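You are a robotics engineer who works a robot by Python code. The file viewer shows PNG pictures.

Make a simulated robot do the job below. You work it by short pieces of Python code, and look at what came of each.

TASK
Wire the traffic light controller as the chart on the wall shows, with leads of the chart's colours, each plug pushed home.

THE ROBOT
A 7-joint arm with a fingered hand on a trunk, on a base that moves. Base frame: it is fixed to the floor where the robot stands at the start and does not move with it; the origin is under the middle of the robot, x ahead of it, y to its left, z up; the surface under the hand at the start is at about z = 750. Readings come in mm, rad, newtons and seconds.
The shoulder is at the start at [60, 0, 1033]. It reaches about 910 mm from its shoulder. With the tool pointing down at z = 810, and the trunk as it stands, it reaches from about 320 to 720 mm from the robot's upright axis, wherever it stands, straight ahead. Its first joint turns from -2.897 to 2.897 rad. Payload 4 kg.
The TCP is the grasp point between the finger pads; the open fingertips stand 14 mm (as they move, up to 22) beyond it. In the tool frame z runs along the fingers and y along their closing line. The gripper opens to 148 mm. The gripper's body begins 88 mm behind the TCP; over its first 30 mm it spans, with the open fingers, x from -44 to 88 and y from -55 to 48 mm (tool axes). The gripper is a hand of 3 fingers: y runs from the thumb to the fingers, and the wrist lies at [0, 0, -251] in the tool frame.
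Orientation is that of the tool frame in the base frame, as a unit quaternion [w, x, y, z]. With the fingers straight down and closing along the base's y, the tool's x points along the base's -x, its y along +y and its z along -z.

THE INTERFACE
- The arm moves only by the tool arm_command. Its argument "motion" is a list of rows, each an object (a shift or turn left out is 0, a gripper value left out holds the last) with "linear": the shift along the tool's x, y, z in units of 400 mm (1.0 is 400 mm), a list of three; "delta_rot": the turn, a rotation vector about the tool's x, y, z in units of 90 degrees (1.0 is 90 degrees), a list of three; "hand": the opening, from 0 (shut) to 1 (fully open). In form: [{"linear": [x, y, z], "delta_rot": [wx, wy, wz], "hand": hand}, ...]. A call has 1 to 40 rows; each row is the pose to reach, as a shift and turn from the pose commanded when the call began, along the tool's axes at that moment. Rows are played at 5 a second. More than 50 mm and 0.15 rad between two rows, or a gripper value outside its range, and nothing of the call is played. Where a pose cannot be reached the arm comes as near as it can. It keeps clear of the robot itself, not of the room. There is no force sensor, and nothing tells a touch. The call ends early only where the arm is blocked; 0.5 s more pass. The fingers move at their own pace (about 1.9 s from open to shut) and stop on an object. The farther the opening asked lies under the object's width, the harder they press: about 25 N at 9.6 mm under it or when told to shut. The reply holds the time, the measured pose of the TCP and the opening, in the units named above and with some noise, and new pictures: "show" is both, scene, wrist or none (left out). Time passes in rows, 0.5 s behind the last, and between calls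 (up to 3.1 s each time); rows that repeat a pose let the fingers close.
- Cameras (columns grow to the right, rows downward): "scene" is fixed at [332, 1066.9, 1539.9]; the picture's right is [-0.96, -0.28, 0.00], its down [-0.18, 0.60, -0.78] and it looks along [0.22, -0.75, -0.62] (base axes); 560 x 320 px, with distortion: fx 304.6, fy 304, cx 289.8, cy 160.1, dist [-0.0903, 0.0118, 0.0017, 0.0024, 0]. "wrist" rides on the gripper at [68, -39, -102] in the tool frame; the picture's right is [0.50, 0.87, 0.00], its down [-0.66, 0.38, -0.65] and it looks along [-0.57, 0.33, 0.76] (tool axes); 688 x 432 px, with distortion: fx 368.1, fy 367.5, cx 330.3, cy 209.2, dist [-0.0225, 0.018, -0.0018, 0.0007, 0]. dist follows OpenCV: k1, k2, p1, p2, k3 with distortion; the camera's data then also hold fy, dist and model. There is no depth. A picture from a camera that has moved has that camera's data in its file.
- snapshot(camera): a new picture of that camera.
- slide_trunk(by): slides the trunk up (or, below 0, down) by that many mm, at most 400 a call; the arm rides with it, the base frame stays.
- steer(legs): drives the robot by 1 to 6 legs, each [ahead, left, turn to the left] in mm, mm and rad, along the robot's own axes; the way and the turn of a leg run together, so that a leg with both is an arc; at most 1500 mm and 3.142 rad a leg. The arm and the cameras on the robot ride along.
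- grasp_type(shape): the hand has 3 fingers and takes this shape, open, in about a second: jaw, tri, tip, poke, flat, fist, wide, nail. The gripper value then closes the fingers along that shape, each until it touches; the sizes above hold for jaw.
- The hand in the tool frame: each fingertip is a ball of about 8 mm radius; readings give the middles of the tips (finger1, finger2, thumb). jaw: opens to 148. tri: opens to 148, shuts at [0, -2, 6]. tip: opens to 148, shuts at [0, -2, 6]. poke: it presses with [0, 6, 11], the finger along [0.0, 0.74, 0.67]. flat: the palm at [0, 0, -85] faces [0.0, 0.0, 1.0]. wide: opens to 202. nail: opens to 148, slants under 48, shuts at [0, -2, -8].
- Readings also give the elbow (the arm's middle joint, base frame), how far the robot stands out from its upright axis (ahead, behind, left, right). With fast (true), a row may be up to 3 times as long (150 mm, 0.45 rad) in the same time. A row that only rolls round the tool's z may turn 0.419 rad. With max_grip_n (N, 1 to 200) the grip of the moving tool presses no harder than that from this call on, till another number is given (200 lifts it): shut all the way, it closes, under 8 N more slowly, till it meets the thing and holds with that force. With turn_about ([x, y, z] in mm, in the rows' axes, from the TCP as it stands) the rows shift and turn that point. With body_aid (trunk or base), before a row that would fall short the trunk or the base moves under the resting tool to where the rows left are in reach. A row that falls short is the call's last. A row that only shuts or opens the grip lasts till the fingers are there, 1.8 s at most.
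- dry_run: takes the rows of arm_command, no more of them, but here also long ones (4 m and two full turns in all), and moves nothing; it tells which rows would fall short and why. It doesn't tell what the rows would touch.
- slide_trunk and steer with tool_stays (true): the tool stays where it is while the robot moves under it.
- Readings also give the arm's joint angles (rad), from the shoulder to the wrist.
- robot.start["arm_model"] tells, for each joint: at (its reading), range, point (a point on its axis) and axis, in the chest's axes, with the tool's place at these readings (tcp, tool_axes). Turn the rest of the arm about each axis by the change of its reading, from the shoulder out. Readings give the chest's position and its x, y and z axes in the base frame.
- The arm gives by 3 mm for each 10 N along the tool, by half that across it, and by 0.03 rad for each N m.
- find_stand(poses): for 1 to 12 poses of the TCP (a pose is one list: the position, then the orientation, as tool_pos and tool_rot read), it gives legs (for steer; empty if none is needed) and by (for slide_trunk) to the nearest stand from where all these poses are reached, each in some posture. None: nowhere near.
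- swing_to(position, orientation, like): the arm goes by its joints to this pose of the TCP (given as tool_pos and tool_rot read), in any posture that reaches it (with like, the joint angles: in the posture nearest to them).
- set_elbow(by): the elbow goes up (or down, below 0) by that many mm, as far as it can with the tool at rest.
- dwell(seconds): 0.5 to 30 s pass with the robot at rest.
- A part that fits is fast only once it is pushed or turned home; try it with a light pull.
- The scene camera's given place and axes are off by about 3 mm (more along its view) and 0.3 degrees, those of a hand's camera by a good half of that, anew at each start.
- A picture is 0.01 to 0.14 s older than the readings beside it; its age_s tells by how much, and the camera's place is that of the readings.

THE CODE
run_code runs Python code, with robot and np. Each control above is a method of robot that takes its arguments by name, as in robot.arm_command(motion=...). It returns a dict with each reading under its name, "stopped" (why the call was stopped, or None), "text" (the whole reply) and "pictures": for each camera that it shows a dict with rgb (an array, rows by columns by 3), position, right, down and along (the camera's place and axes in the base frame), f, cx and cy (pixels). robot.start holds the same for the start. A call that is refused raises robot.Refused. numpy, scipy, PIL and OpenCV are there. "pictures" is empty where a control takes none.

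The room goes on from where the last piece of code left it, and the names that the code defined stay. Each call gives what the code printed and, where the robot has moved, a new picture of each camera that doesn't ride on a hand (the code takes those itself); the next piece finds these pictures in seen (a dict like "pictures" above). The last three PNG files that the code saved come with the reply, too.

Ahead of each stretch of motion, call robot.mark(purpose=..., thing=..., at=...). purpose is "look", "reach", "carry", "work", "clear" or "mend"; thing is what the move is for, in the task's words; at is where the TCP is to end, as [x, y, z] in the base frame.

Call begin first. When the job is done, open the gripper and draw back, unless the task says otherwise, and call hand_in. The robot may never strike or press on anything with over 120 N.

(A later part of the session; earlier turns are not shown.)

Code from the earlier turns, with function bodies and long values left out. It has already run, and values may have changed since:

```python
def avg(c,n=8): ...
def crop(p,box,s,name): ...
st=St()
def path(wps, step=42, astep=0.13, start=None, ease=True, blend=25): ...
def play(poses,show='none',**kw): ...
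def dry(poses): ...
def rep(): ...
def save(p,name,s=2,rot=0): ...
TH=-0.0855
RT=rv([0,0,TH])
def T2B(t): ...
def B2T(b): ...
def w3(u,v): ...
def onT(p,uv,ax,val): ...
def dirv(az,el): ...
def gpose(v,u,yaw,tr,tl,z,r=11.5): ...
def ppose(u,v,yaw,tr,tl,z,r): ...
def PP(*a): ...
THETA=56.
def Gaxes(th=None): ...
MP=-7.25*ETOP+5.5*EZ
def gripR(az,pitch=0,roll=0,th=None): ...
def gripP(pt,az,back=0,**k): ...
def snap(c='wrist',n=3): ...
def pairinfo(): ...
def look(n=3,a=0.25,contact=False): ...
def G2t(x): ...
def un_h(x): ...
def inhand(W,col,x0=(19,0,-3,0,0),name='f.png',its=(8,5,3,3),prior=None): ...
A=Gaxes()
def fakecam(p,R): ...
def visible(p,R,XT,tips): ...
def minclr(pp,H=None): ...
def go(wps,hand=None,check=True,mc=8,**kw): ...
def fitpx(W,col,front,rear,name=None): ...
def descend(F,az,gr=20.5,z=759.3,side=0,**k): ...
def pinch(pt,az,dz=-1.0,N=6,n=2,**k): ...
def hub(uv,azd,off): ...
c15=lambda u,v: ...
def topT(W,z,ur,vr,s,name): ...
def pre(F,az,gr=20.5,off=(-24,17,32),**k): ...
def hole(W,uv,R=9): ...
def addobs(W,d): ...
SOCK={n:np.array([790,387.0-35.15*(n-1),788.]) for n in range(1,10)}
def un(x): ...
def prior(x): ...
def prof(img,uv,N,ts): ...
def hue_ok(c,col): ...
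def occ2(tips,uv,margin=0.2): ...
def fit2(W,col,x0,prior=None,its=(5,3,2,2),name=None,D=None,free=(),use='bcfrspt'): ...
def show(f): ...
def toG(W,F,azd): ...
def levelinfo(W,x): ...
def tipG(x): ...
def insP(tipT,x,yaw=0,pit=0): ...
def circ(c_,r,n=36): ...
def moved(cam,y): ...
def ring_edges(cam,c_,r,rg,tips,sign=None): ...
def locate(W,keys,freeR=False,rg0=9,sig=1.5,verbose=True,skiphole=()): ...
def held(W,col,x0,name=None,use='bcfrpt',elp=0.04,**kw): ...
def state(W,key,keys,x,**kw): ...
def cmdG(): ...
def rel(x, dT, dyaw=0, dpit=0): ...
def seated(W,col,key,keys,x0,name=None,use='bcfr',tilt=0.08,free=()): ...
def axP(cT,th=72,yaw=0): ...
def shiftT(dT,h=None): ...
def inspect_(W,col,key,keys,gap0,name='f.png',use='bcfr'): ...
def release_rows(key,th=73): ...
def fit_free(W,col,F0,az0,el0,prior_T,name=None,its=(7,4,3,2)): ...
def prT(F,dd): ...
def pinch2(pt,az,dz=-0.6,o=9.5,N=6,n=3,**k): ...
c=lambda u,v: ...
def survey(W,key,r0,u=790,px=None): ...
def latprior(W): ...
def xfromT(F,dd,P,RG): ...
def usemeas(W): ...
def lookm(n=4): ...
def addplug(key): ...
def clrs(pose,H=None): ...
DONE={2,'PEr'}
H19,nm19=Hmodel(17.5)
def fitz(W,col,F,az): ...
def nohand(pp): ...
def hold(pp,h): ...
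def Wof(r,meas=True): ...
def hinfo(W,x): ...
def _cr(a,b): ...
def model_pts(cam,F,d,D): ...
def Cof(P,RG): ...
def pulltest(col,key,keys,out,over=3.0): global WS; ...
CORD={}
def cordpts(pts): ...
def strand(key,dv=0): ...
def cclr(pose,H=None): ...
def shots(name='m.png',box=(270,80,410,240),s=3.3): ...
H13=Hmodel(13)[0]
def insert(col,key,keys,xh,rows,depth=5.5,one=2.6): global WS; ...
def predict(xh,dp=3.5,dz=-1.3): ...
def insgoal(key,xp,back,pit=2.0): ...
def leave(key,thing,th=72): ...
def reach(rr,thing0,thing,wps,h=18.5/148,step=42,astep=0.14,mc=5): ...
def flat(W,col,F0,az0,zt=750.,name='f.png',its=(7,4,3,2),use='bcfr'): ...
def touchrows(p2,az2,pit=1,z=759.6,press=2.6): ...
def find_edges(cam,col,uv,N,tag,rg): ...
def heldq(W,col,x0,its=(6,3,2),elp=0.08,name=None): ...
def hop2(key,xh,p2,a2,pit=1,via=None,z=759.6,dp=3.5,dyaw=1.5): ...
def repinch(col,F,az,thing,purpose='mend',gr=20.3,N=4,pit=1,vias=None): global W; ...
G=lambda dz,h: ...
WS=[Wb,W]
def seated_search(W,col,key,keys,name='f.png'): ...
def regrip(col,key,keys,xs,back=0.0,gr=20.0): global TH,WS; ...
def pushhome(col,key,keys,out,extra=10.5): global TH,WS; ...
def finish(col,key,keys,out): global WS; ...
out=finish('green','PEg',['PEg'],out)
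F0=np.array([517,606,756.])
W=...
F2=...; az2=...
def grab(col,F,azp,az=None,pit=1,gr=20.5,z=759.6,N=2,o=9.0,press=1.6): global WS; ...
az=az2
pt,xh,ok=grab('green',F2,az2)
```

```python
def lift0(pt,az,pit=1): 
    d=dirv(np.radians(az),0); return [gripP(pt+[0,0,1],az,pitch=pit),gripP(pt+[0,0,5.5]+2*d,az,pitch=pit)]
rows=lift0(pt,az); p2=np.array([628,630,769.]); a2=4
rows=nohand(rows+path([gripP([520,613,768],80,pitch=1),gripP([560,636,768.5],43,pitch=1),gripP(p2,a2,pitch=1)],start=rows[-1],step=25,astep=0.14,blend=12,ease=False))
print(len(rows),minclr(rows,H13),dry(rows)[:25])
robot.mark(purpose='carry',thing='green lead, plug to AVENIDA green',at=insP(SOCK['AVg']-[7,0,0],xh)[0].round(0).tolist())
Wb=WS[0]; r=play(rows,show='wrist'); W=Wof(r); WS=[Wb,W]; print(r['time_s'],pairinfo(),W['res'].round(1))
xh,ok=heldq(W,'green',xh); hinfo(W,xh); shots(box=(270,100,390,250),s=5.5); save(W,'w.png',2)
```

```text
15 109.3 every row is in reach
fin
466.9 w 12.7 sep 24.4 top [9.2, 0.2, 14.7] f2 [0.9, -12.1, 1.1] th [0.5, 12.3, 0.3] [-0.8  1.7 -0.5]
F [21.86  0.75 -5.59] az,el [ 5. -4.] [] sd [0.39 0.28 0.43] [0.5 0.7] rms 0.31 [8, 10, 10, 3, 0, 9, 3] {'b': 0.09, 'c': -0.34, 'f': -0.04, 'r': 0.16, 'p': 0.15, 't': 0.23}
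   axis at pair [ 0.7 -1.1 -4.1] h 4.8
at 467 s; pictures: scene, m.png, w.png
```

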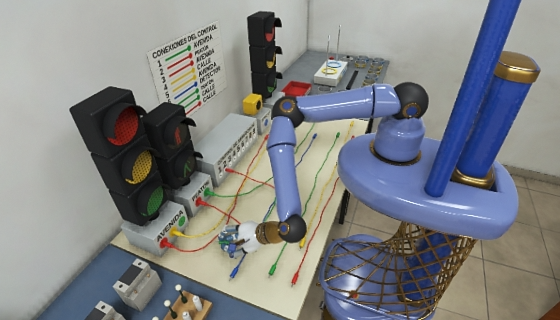

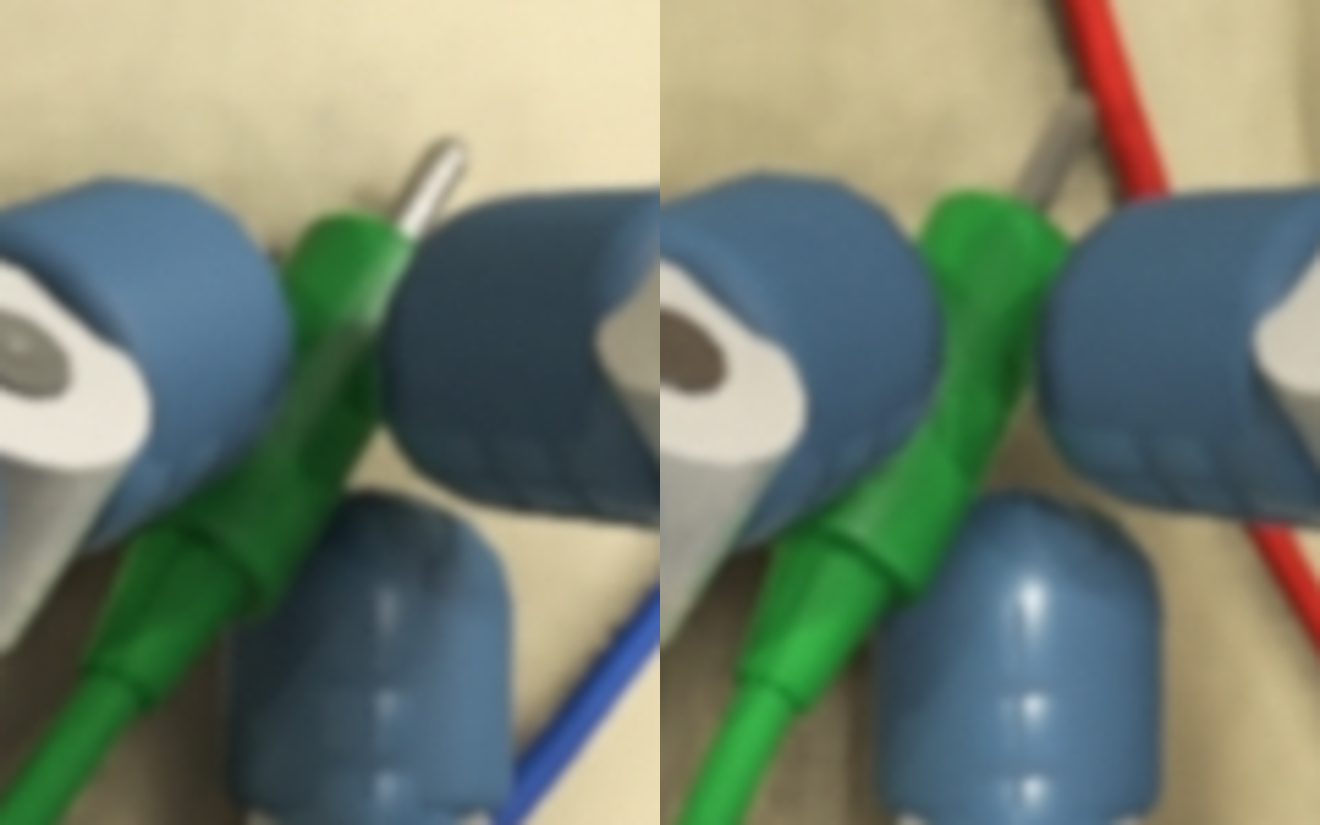

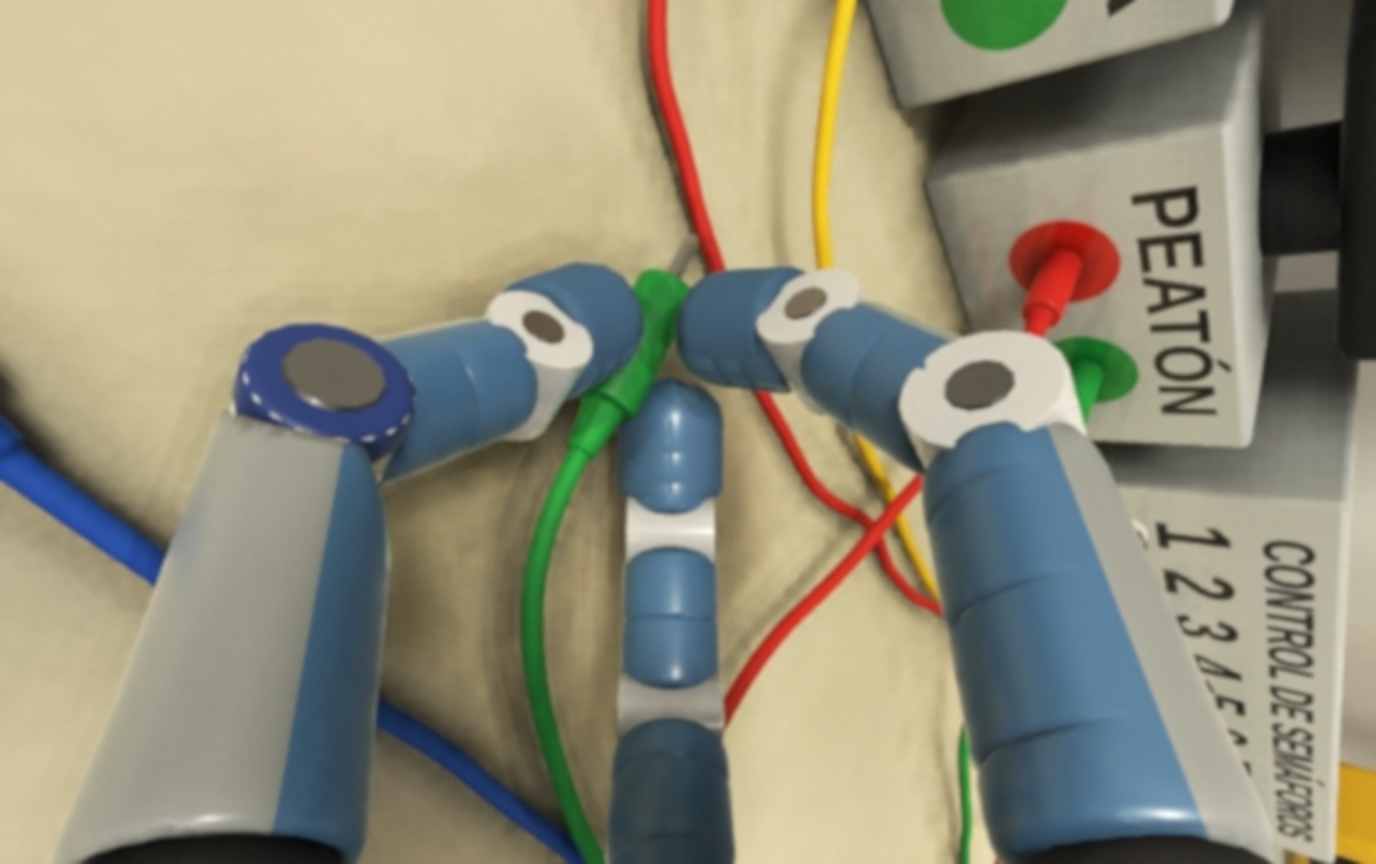

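```python
def hop3(key,xh,dp=6,dyaw=-1,via=None,step=30):
    xp=predict(xh,dp=dp,dz=-0.4); xp[1]+=xp[0]*np.radians(dyaw); xp[3]+=np.radians(dyaw)
    goal=insgoal(key,xp,7.5); ga=insgoal(key,xp,16); p,RG=cmdG(); a2=np.degrees(np.arctan2(RG[1,0],RG[0,0]))
    Pg=B2T(ga[0]+ga[1]@MP); v=via if via is not None else [(p+(Pg-p)*0.3)*[1,1,0]+[0,0,787]]
    wps=[gripP(q,a2+(-np.degrees(xp[3])-a2)*(i+1)/(len(v)+1),pitch=0) for i,q in enumerate(v)]
    pp=path(wps+[ga],step=step,astep=0.145,blend=8,ease=False)
    first=path([pp[0]],step=18,ease=False)[:-1]
    return nohand(first+pp+[goal]),xp,goal
rows,xp,goal=hop3('AVg',xh)
print(len(rows),[float(minclr([q],H13)) for q in rows],[cclr(q,H13) for q in rows],dry(rows)[:30])
xh,W=insert('green','AVg',['AVg'],xp,rows,depth=5); shots(); save(WS[-1],'w.png',2)
if W is not None: xs,gap,dd,P,RG=seated_search(W,'green','AVg',['AVg']); print('lag',(P-cmdG()[0]).round(2))
```

```text
6 [97.4, 85.7, 61.9, 40.9, 20.8, 15.5] [{}, {}, {}, {}, {'AVy': (10.3, 'th')}, {'AVy': (9.1, 'th')}] every row is in reach
fingerti
469.5 w 12.1 sep 21.3 top [9.4, -0.6, 15.4] f2 [-0.4, -10.1, 1.4] th [0.1, 11.1, 0.3]
F [21.97 -0.33 -5.34] az,el [3.3 2.3] [] sd [6.   4.43 6.18] [11.7  4.4] rms nan [0, 0, 0, 0, 0, 0, 0] {}
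   axis at pair [-0.1 -1.6 -6.2] h 7.1
NO PLUG FIT
at 469 s; pictures: scene, m.png, w.png
```

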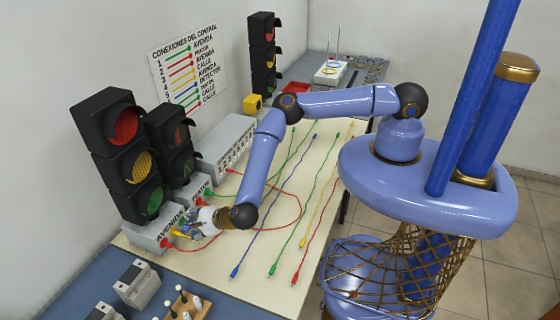

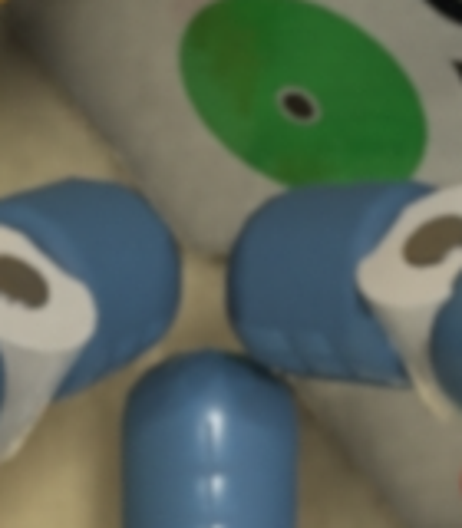

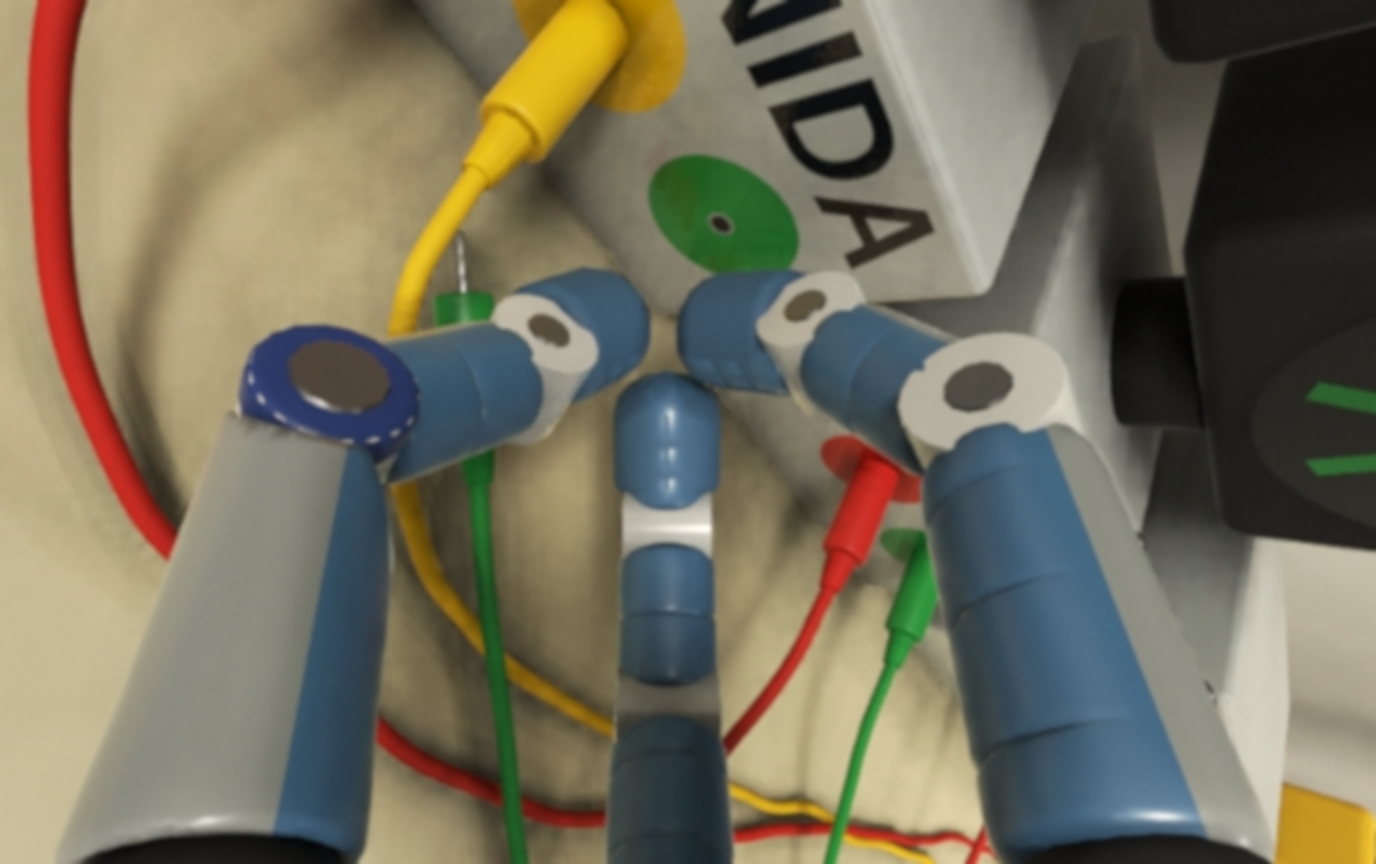

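```python
W=look(3); a,b=onT(W,[w3(459,233),w3(480,483)],2,756); az0=np.degrees(np.arctan2(*(a-b)[1::-1])); print(a.round(1),b.round(1),az0,np.linalg.norm(a-b))
Fg,azg,ok=flat(W,'green',a-13.8*dirv(np.radians(az0),0),az0)
print('cord',onT(W,[w3(484,560),w3(497,670),w3(512,800)],2,754).round(0).tolist())
for z in (755,765,775): print('yellow',z,onT(W,[w3(405,300),w3(405,500),w3(435,590),w3(500,660),w3(600,722)],2,z).round(0)[:,:2].tolist())
print(survey(W,'AVg',17.15,u=790.3,px=w3(720,223)))
pt=Fg-20.3*dirv(np.radians(azg),0); pt[2]=759; print(pt.round(1),clrs(gripP(pt,azg,pitch=1),H19),cclr(gripP(pt,azg,pitch=1)))
S=avg('scene',6); crop(S,(130,140,330,290),6,'s.png')
```

```text
[759.8 655.3 756. ] [723.1 619.3 756. ] 44.42300481921019 51.41389295991324
green F [751.1 646.9 756. ] az 44.5 rms 0.56 [5, 4, 13, 0, 0, 0, 0]
cord [[711.0, 607.0, 754.0], [693.0, 588.0, 754.0], [671.0, 565.0, 754.0]]
yellow 755 [[742.0, 655.0], [711.0, 631.0], [700.0, 614.0], [695.0, 590.0], [695.0, 552.0]]
yellow 765 [[738.0, 658.0], [710.0, 636.0], [699.0, 620.0], [695.0, 598.0], [695.0, 563.0]]
yellow 775 [[734.0, 662.0], [708.0, 641.0], [699.0, 627.0], [694.0, 606.0], [694.0, 574.0]]
AVg [790.3  624.78 788.57] r 17.23 32 rms 0.95 cam [688.5 699.6 889.5]
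(array([790.3       , 624.77525315, 788.56825231]), np.float64(17.229510086593805))
[736.6 632.6 759. ] {'plugAVy': (14.7, 'f1')} {'AVy': (2.4, 'th')}
at 469 s; pictures: f.png, s.png
```

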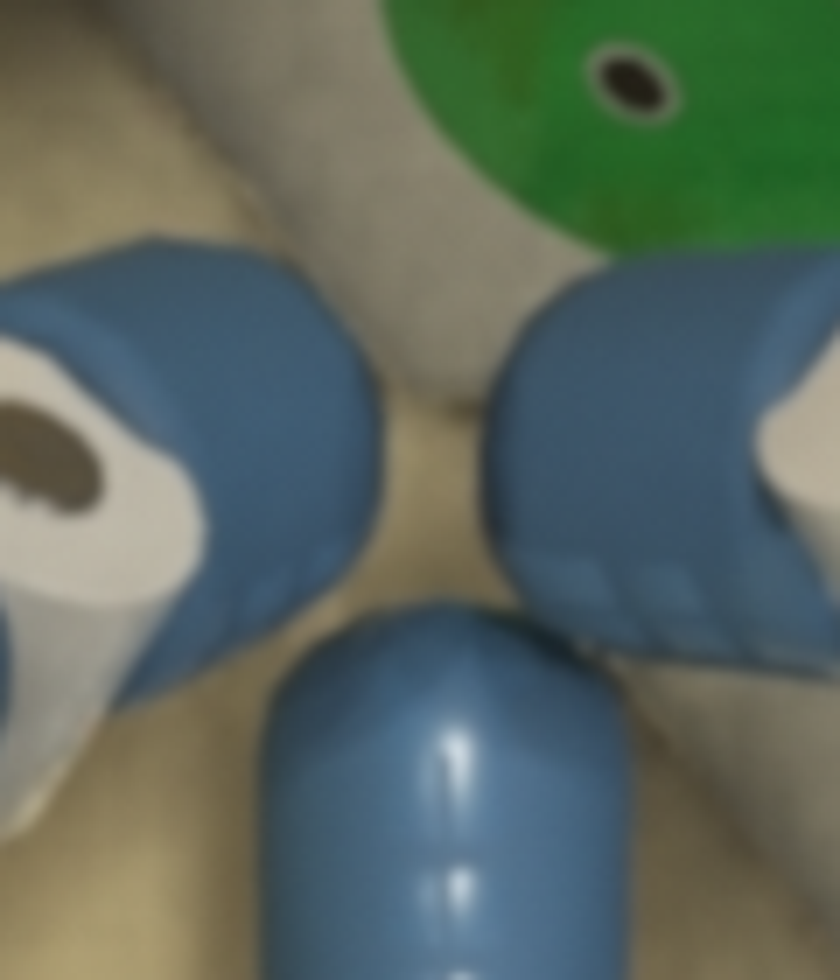

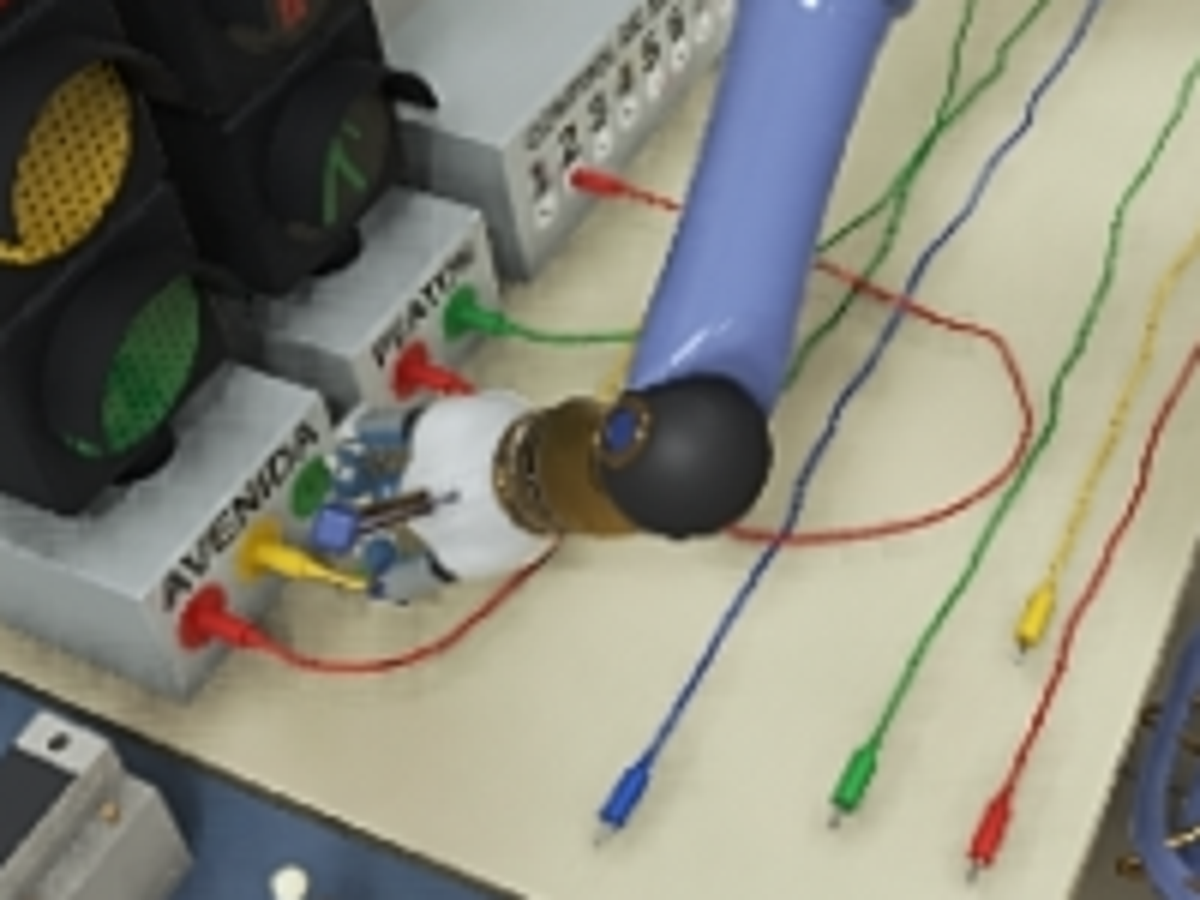

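```python
def repinch(col,F,az,thing,purpose='mend',gr=20.3,N=2,pit=1,vias=None):
    global W
    d=dirv(np.radians(az),0); l=np.array([-d[1],d[0],0]); pt=np.array(F)-gr*d; pt[2]=759.6
    g1=gripP(pt-3*d+2.5*l+[0,0,9],az,pitch=pit); RG=cmdG()[1]; a0=np.degrees(np.arctan2(RG[1,0],RG[0,0]))
    pp=hold(path((vias or [gripP(pt-6*d-3*l+[0,0,21],a0+(az-a0)*0.7,pitch=pit)])+[g1],step=18,astep=0.145,blend=5),18.5/148)
    c=minclr(pp,H19); t=dry(pp); print(len(pp),c,t[:22])
    if c<2 or not t.startswith('every'): return None
    robot.mark(purpose=purpose,thing=thing,at=g1[0].round(0).tolist())
    play(pp,max_grip_n=200); W=look(2); print(W['res'].round(1))
    F2,az2,ok=flat(W,col,F,az)
    if not ok or np.linalg.norm(F2-F)>5: save(W,'w.png',2); return None
    pt,xh,ok=grab(col,F2,az2,gr=gr,N=N,pit=pit); save(WS[0],'w.png',2); return pt,az2,xh
SOCK['AVg']=np.array([790.3,625.1,788.6])
res=repinch('green',Fg,azg,'green lead for AVENIDA, left plug',pit=-3)
```

```text
8 14.7 every row is in reach

[ 0.5 -1.5  0.2]
green F [751.9 650.  756. ] az 41.6 rms 0.23 [17, 5, 13, 3, 0, 0, 0]
down 472.4 w 19.8 sep 29.8 top [14.2, -0.6, 20.1] f2 [-0.4, -15.3, -1.3] th [-1.0, 14.4, -0.5]
shut 473.4 w 12.6 sep 23.9 top [7.9, 0.1, 13.9] f2 [0.3, -11.8, 1.2] th [0.5, 12.0, -0.3] [0.8 0.4 1.7]
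F [19.43 -1.21 -2.22] az,el [1.2 2.5] [] sd [0.32 0.25 0.36] [0.4 0.5] rms 0.29 [8, 10, 6, 3, 0, 9, 5] {'b': 0.19, 'c': -0.11, 'f': -0.02, 'r': -0.11, 'p': 0.03, 't': 0.13}
   axis at pair [ 0.4 -1.6 -3. ] h 3.4
at 473 s; pictures: scene, f.png, w.png
```

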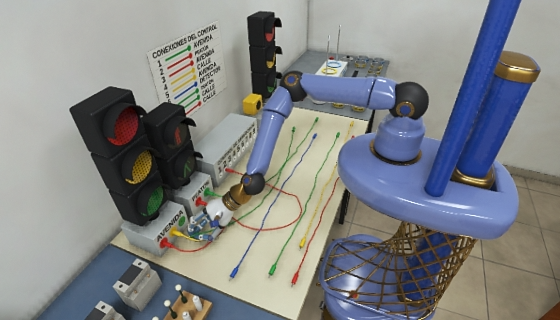

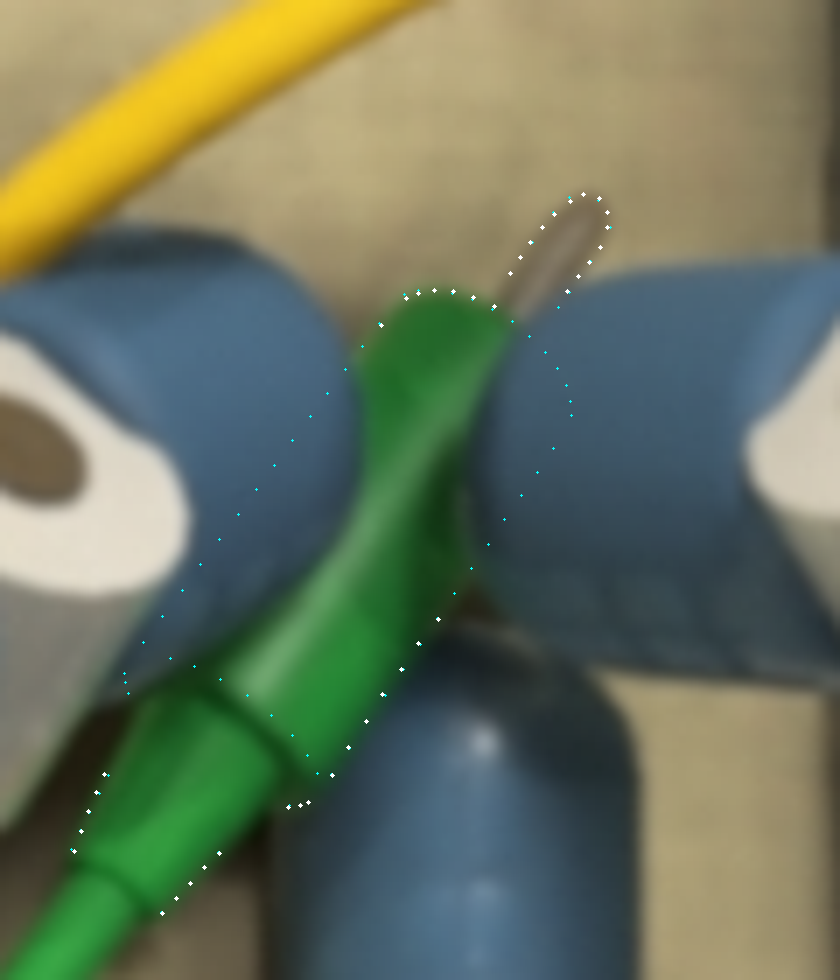

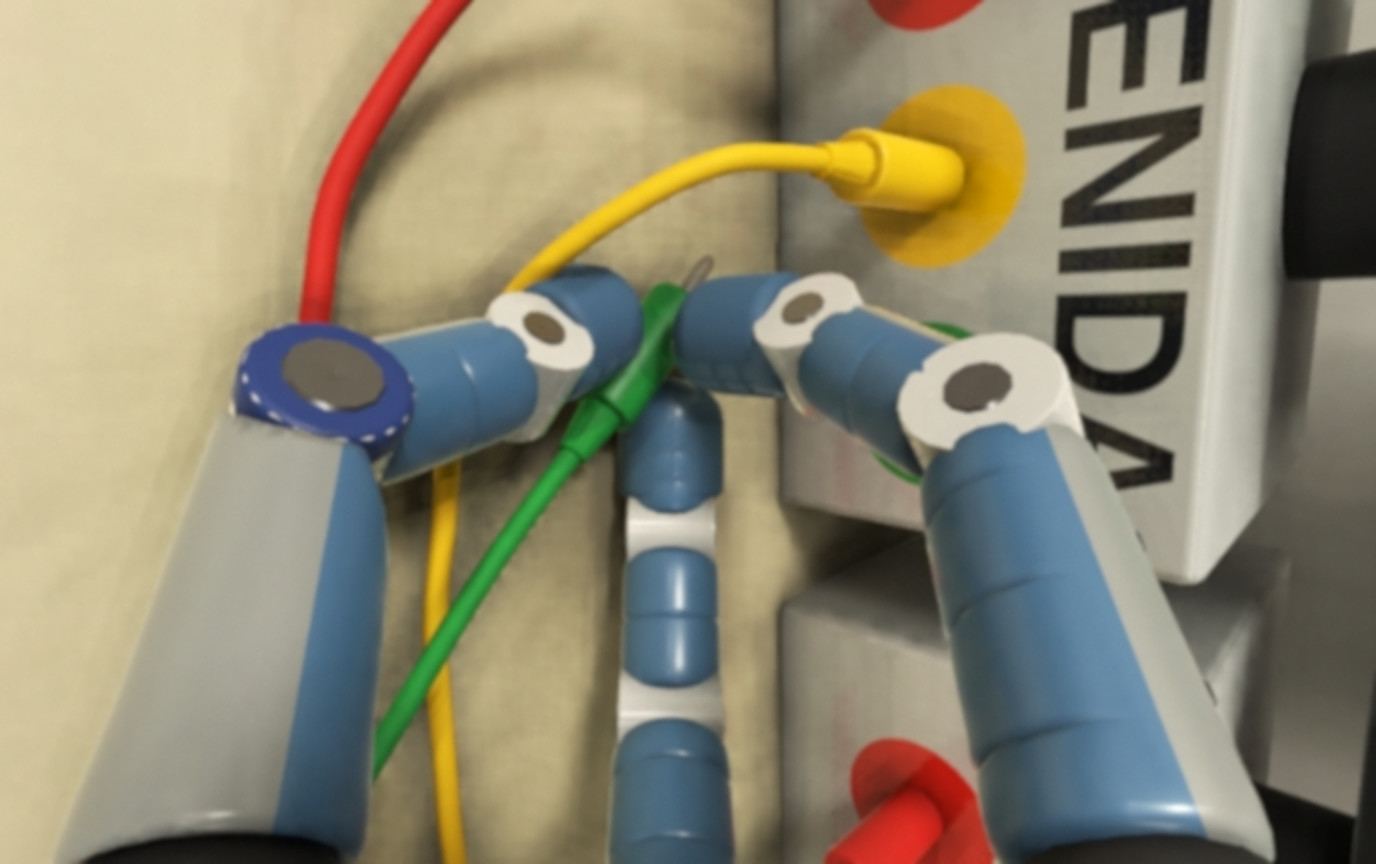

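```python
def shorthop(key,pt,az,xh,pit=1,dp=4.0,dyaw=2.0):
    xp=predict(xh,dp=dp,dz=-0.8); xp[1]+=xp[0]*np.radians(dyaw); xp[3]+=np.radians(dyaw)
    goal=insgoal(key,xp,7.5); ga=insgoal(key,xp,12); d=dirv(np.radians(az),0)
    rows=[gripP(pt+[0,0,1],az,pitch=pit),gripP(pt+[0,0,5],az,pitch=pit)]
    rows=nohand(rows+path([ga],start=rows[-1],step=12,astep=0.135,ease=False)+[goal])
    tipu=[float((B2T(q[0]+q[1]@MP)+RT.T@q[1]@A@tipG(xh))[0]) for q in rows]
    for i,u in enumerate(tipu[1:-1],1):
        if u>784: rows[i]=(rows[i][0]+T2B(np.array([784-u,0,0])),rows[i][1],None)
    print(len(rows),'clr',minclr(rows,H13),'max tip u',round(max(tipu),1),dry(rows)[:22])
    return rows,xp,goal
def place(col,key,keys,pt,az,xh,thing,pit=1,dyaw=2.0):
    rows,xp,goal=shorthop(key,pt,az,xh,pit,dyaw=dyaw)
    robot.mark(purpose='carry',thing=thing,at=goal[0].round(0).tolist())
    xh,W=insert(col,key,keys,xp,rows,depth=5); shots(); save(WS[-1],'w.png',2)
    if W is None: return None
    out=seated_search(W,col,key,keys); print('lag',(out[3]-cmdG()[0]).round(2)); return out
pt,az,xh=res
out=place('green','AVg',['AVg'],pt,az,xh,'green lead, plug to AVENIDA green',pit=-3)
```

```text
9 clr 12.3 max tip u 782.7 every row is in reach

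475.5 w 12.5 sep 24.8 top [7.9, 0.1, 13.9] f2 [1.4, -12.5, 0.9] th [0.1, 12.2, -0.5]
F [20.17  1.05 -0.33] az,el [ 8.5 10.5] [] sd [0.25 0.2  0.29] [0.4 0.5] rms 0.32 [8, 10, 8, 3, 0, 8, 5] {'b': 0.16, 'c': -0.05, 'f': 0.06, 'r': -0.03, 'p': 0.46, 't': -0.02}
   axis at pair [ 0.8 -1.8 -4. ] h 4.1
holes ['AVg'] rings {'AVg': 28} shift [ 0.66 -0.96 -0.63] rot [-0.5  0.2 -0.2] [] rms 0.56
tip rel socket [-5.59  2.48  1.59] plug yaw,pitch [5.1 6.1]
477.1 w 12.4 sep 24.8 top [7.9, 0.1, 13.9] f2 [1.4, -12.5, 0.9] th [0.1, 12.2, -0.5]
F [20.78  1.34 -0.39] az,el [ 8.8 12.8] [] sd [0.35 0.36 0.57] [1.2 1.7] rms 0.43 [9, 10, 8, 3, 0, 3, 0] {'b': 0.27, 'c': 0.14, 'f': -0.04, 'r': -0.83, 'p': -0.03}
   axis at pair [ 0.8 -1.7 -5. ] h 5.2
holes ['AVg'] rings {'AVg': 33} shift [ 0.66 -0.05 -0.36] rot [ 0.2 -2.4 -1.6] [] rms 1.51
tip rel socket [-4.34  0.67  0.81] plug yaw,pitch [1.6 8.5]
479.0 w 9.1 sep 21.5 top [11.2, -0.1, 15.3] f2 [-0.0, -10.1, 1.6] th [0.3, 11.3, 0.1]
start 0.0 (10, 0, -6)
holes [] rings {'AVg': 18} shift [ 0.47 -0.19 -0.4 ] rot [ 0.1 -2.3  0.3] [] rms 0.17
F [18.18  1.23  1.62] az,el [4.8 4.4] [] sd [5.97 1.72 1.67] [9.5 9.2] rms nan [0, 0, 0, 0, 0, 0, 0] {}
GAP 9.97 yaw,pitch [-2.1 -0. ] pair mid - axis [0.  0.9 0.6] pair rel socket [-28.    1.9   0.6]
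lag [ 1.28  0.45 -0.71]
at 479 s; pictures: scene, m.png, w.png, f.png
```

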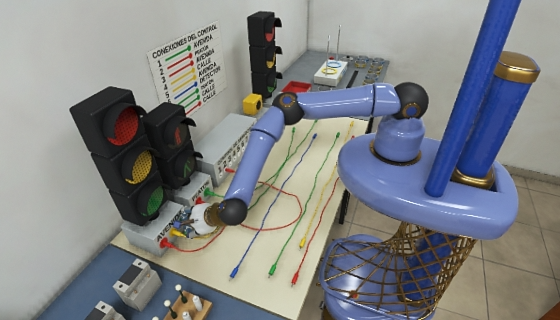

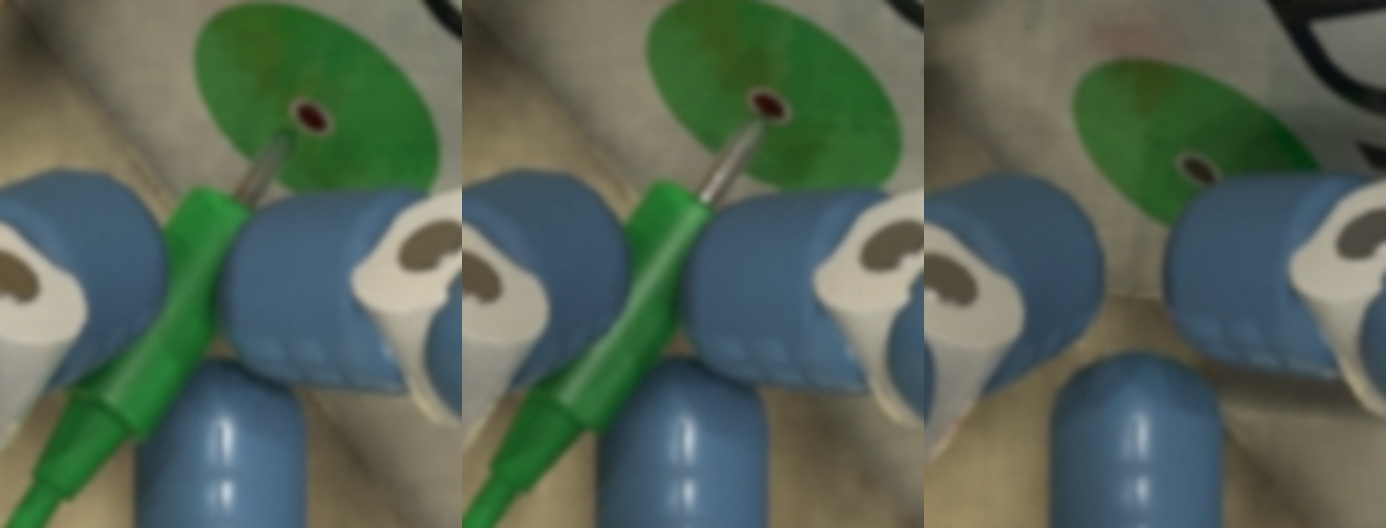

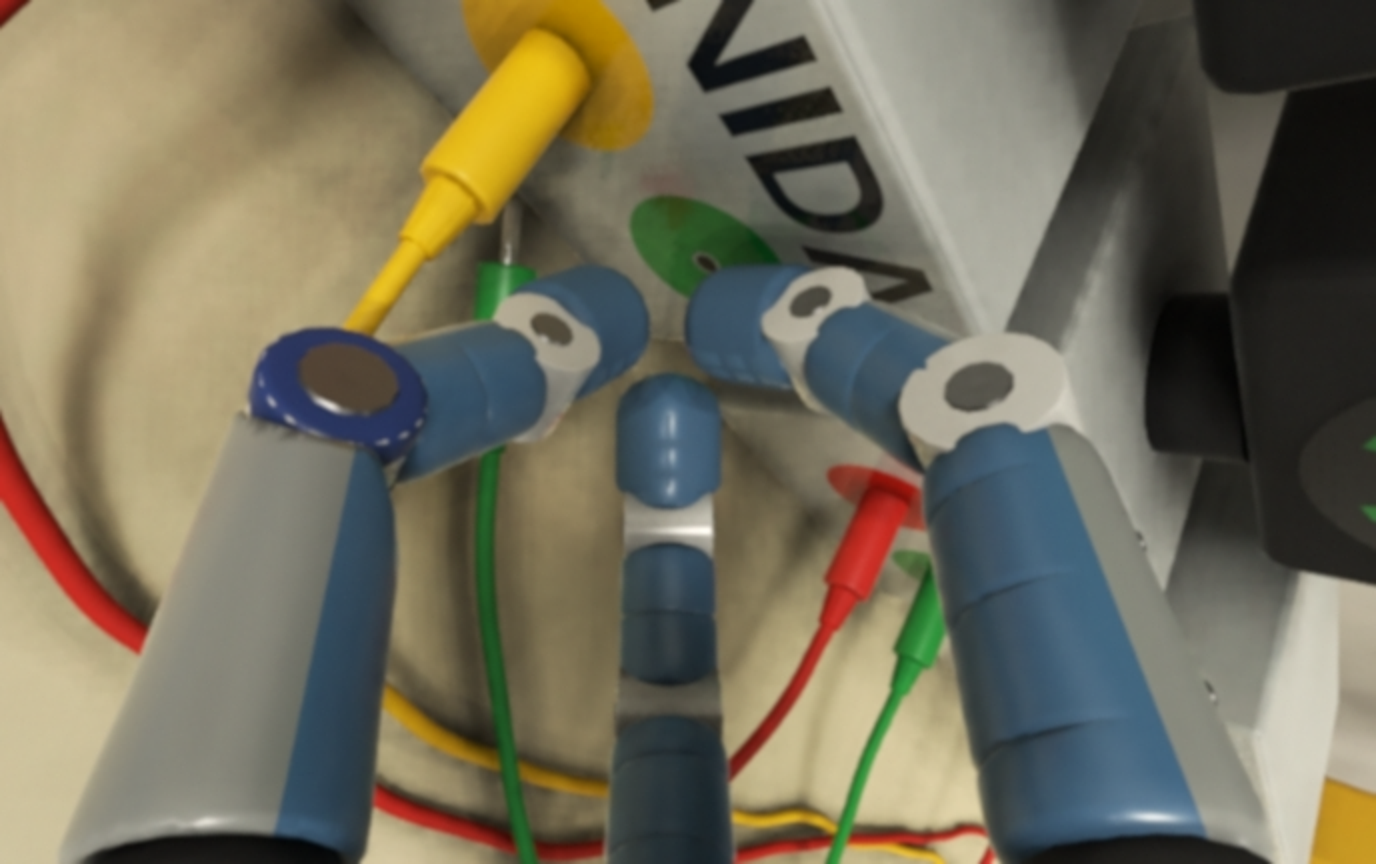

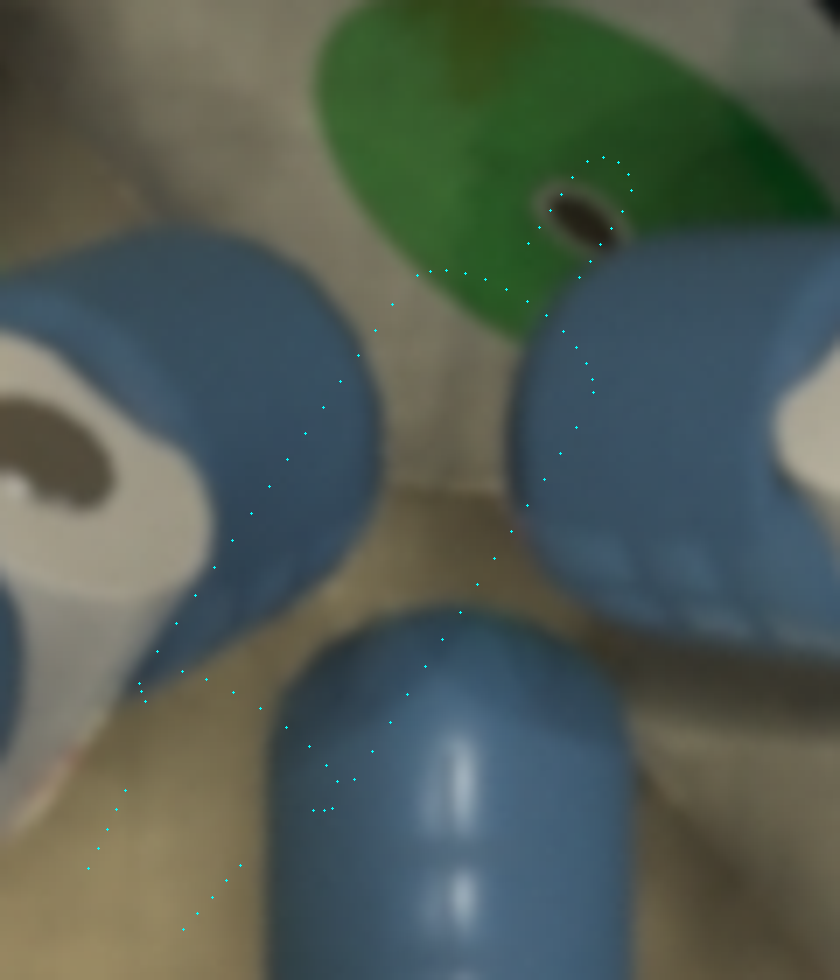

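```python
def insert(col,key,keys,xh,rows,depth=5.0,one=4.5,Npush=5):
    global WS; WS=[]
    r=play(rows,show='wrist')
    for it in range(3):
        W=Wof(r); WS.append(W); print(r['time_s'],pairinfo())
        if r.get('stopped'): return xh,None
        xh,ok=heldq(W,col,xh,its=(6,3,2) if it==0 else (3.4,2),elp=0.08 if it==0 else 0.04); hinfo(W,xh)
        if not ok: print('NO PLUG FIT'); return xh,None
        e,an,P,RG=state(W,key,keys,xh); c=np.array([0,-e[1],-e[2]]); n=np.linalg.norm(c)
        if n>12: print('far off'); return xh,None
        if n<=one or it==2: break
        dy=-an[0]*0.7 if abs(an[0])>5 else 0
        q=rel(xh,np.array([min(-4.5,e[0]+2),0,0])-e,dy,0); r=play(nohand(path([q],step=6,astep=0.08,ease=False)),show='wrist')
    us=[u for u in (-3.6,-1.0) if u>e[0]+1]
    if (len(us)<2 and n>0.8): us=[e[0]]+us
    us+=[1.8,depth]
    r=play([shiftT(c+[u-e[0],0,0]) for u in us],show='wrist',max_grip_n=Npush); W=Wof(r); WS.append(W); print(r['time_s'],pairinfo())
    return xh,W
W=look(3); a,b=onT(W,[w3(507,270),w3(490,455)],2,756); az0=np.degrees(np.arctan2(*(a-b)[1::-1])); print(a.round(1),b.round(1),az0,np.linalg.norm(a-b))
Fg,azg,ok=flat(W,'green',a,az0,name=None)
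pt=Fg-20.3*dirv(np.radians(azg),0); pt[2]=759; print(pt.round(1),clrs(gripP(pt,azg,pitch=1),H19),cclr(gripP(pt,azg,pitch=1)))
for z in (765,775): print('yellow',z,onT(W,[w3(350,330),w3(395,700),w3(470,755)],2,z).round(0)[:,:2].tolist())
res=repinch('green',Fg,azg,'green lead for AVENIDA, left plug',pit=0,N=2.5)
```

```text
[772.1 642.7 756. ] [739.5 622.2 756. ] 32.1996250832483 38.6073468461588
green F [772.6 642.9 756. ] az 31.8 rms 0.27 [6, 0, 13, 0, 0, 0, 0]
[755.4 632.2 759. ] {'av': (13.3, 'f1')} {'AVy': (-1.0, 'th')}
yellow 765 [[740.0, 663.0], [691.0, 616.0], [686.0, 593.0]]
yellow 775 [[738.0, 666.0], [692.0, 622.0], [689.0, 602.0]]
7 5.2 every row is in reach

[-0.6 -0.1 -0.3]
green F [775.1 644.6 756. ] az 32.0 rms 0.24 [16, 10, 13, 3, 0, 0, 0]
down 481.7 w 18.3 sep 27.9 top [14.7, 0.5, 20.1] f2 [-0.3, -13.9, -0.5] th [-0.4, 14.0, -1.0]
shut 482.9 w 16.5 sep 25.5 top [10.3, 0.7, 17.0] f2 [0.4, -12.8, 1.3] th [-0.5, 12.7, 1.1] [0.6 0.2 0.9]
F [21.01 -0.44 -3.14] az,el [ 4.  -0.3] [] sd [0.32 0.27 0.39] [0.7 0.9] rms 0.34 [11, 10, 8, 3, 0, 0, 0] {'b': 0.17, 'c': 0.1, 'f': 0.07, 'r': -0.42}
   axis at pair [-0.1 -1.9 -3. ] h 4.2
at 483 s; pictures: scene, f.png, w.png
```

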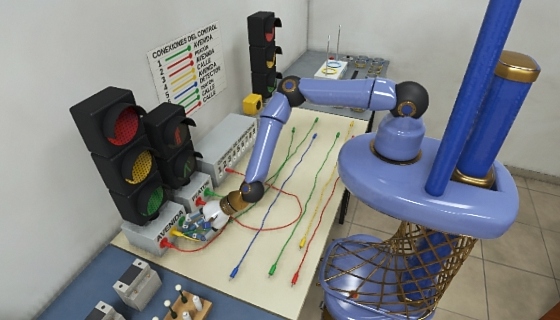

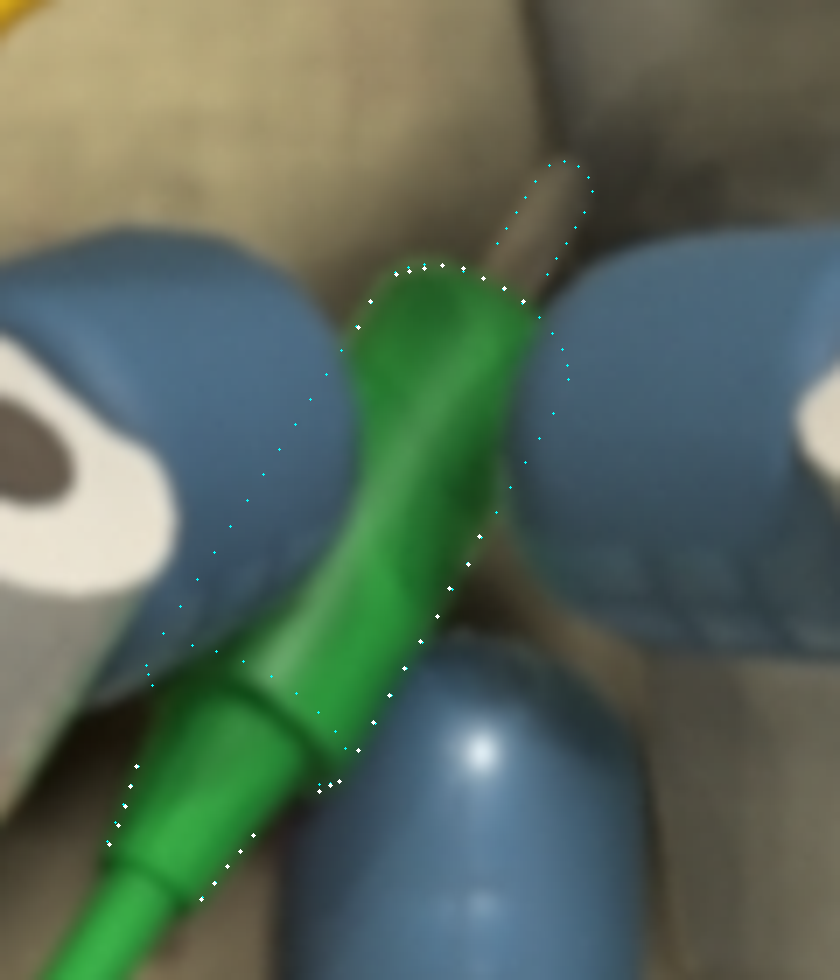

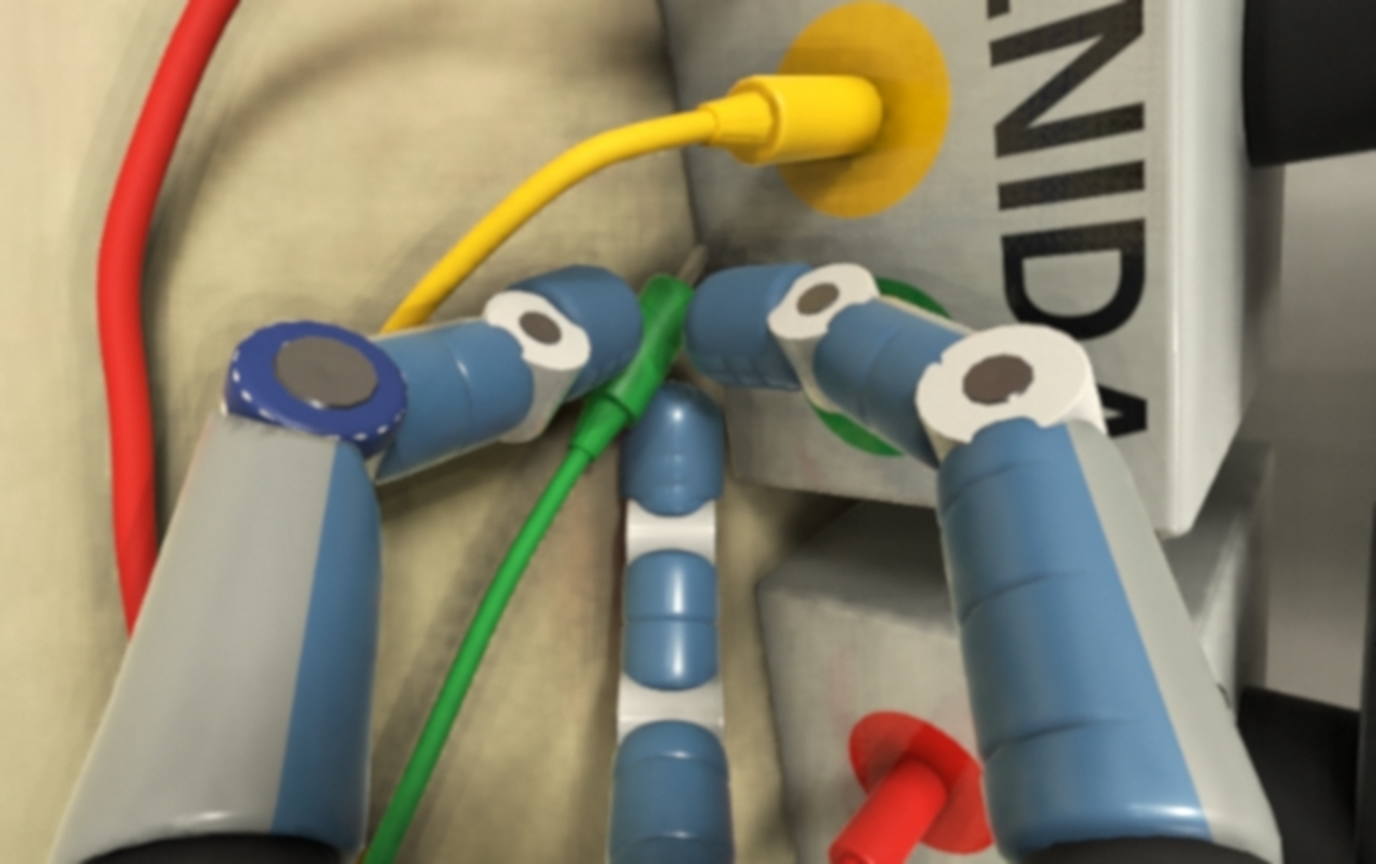

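```python
def shorthop(key,pt,az,xh,pit=1,dp=4.5,dyaw=2.0):
    xp=predict(xh,dp=dp,dz=-0.6); xp[1]+=xp[0]*np.radians(dyaw); xp[3]+=np.radians(dyaw)
    goal=insgoal(key,xp,7.0,pit=1.0); ga=insgoal(key,xp,11,pit=1.0); d=dirv(np.radians(az),0)
    rows=[gripP(pt+[0,0,0.8],az,pitch=pit),gripP(pt+[0,0,5]-0.7*d,az,pitch=pit)]
    rows=nohand(rows+path([ga],start=rows[-1],step=12,astep=0.14,ease=False)+[goal])
    tipu=[float((B2T(q[0]+q[1]@MP)+RT.T@q[1]@A@tipG(xh))[0]) for q in rows]
    for i,u in enumerate(tipu[2:-1],2):
        if u>784: rows[i]=(rows[i][0]+T2B(np.array([784-u,0,0])),rows[i][1],None)
    print(len(rows),'clr',minclr(rows,H13),'max tip u',round(max(tipu),1),dry(rows)[:22])
    return rows,xp,goal
pt,az,xh=res
out=place('green','AVg',['AVg'],pt,az,xh,'green lead, plug to AVENIDA green',pit=0)
```

```text
8 clr 12.7 max tip u 787.1 every row is in reach

485.0 w 15.8 sep 25.5 top [10.3, 0.7, 17.0] f2 [0.4, -12.8, 1.3] th [-0.5, 12.7, 1.1]
F [21.22  2.13 -0.35] az,el [11.4 10.1] [] sd [0.26 0.22 0.31] [0.5 0.7] rms 0.37 [10, 10, 8, 3, 0, 9, 3] {'b': 0.11, 'c': -0.13, 'f': 0.1, 'r': 0.26, 'p': 0.52, 't': -0.18}
   axis at pair [-0.1 -2.2 -4.2] h 5.4
holes ['AVg'] rings {'AVg': 29} shift [ 0.07 -1.02 -0.33] rot [-0.7 -2.6 -2.2] [] rms 1.01
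tip rel socket [-6.56  3.74  3.19] plug yaw,pitch [5.1 7. ]
486.4 w 16.1 sep 25.8 top [10.3, 0.7, 17.0] f2 [1.4, -13.1, 1.5] th [-0.5, 12.7, 1.1]
F [20.75  3.23  0.85] az,el [13.5 14.4] [] sd [0.27 0.22 0.33] [0.5 0.7] rms 0.33 [11, 10, 8, 3, 0, 5, 3] {'b': 0.2, 'c': 0.08, 'f': 0.01, 'r': -0.63, 'p': -0.06, 't': -0.22}
   axis at pair [ 0.4 -1.7 -4.5] h 5.8
holes ['AVg'] rings {'AVg': 32} shift [ 0.1  -0.76 -0.42] rot [-0.4 -2.1 -0.7] [] rms 0.93
tip rel socket [-4.    1.46  1.63] plug yaw,pitch [ 3.9 11.2]
488.5 w 15.0 sep 20.3 top [9.0, -0.3, 16.7] f2 [-0.2, -10.3, 2.4] th [-1.4, 10.0, 1.3]
start 0.0 (10, 0, -6)
holes [] rings {'AVg': 28} shift [-0.03 -0.23  0.08] rot [-0.3 -5.6 -3.7] [] rms 1.18
F [19.96  4.77  1.85] az,el [7.4 2.9] [] sd [5.95 1.81 1.63] [9.5 9.2] rms nan [0, 0, 0, 0, 0, 0, 0] {}
GAP 9.97 yaw,pitch [-2.1 -0. ] pair mid - axis [ 0.  -2.2  1.1] pair rel socket [-31.2  -1.    1.1]
lag [ 0.03 -0.17  0.77]
at 489 s; pictures: scene, m.png, w.png, f.png
```

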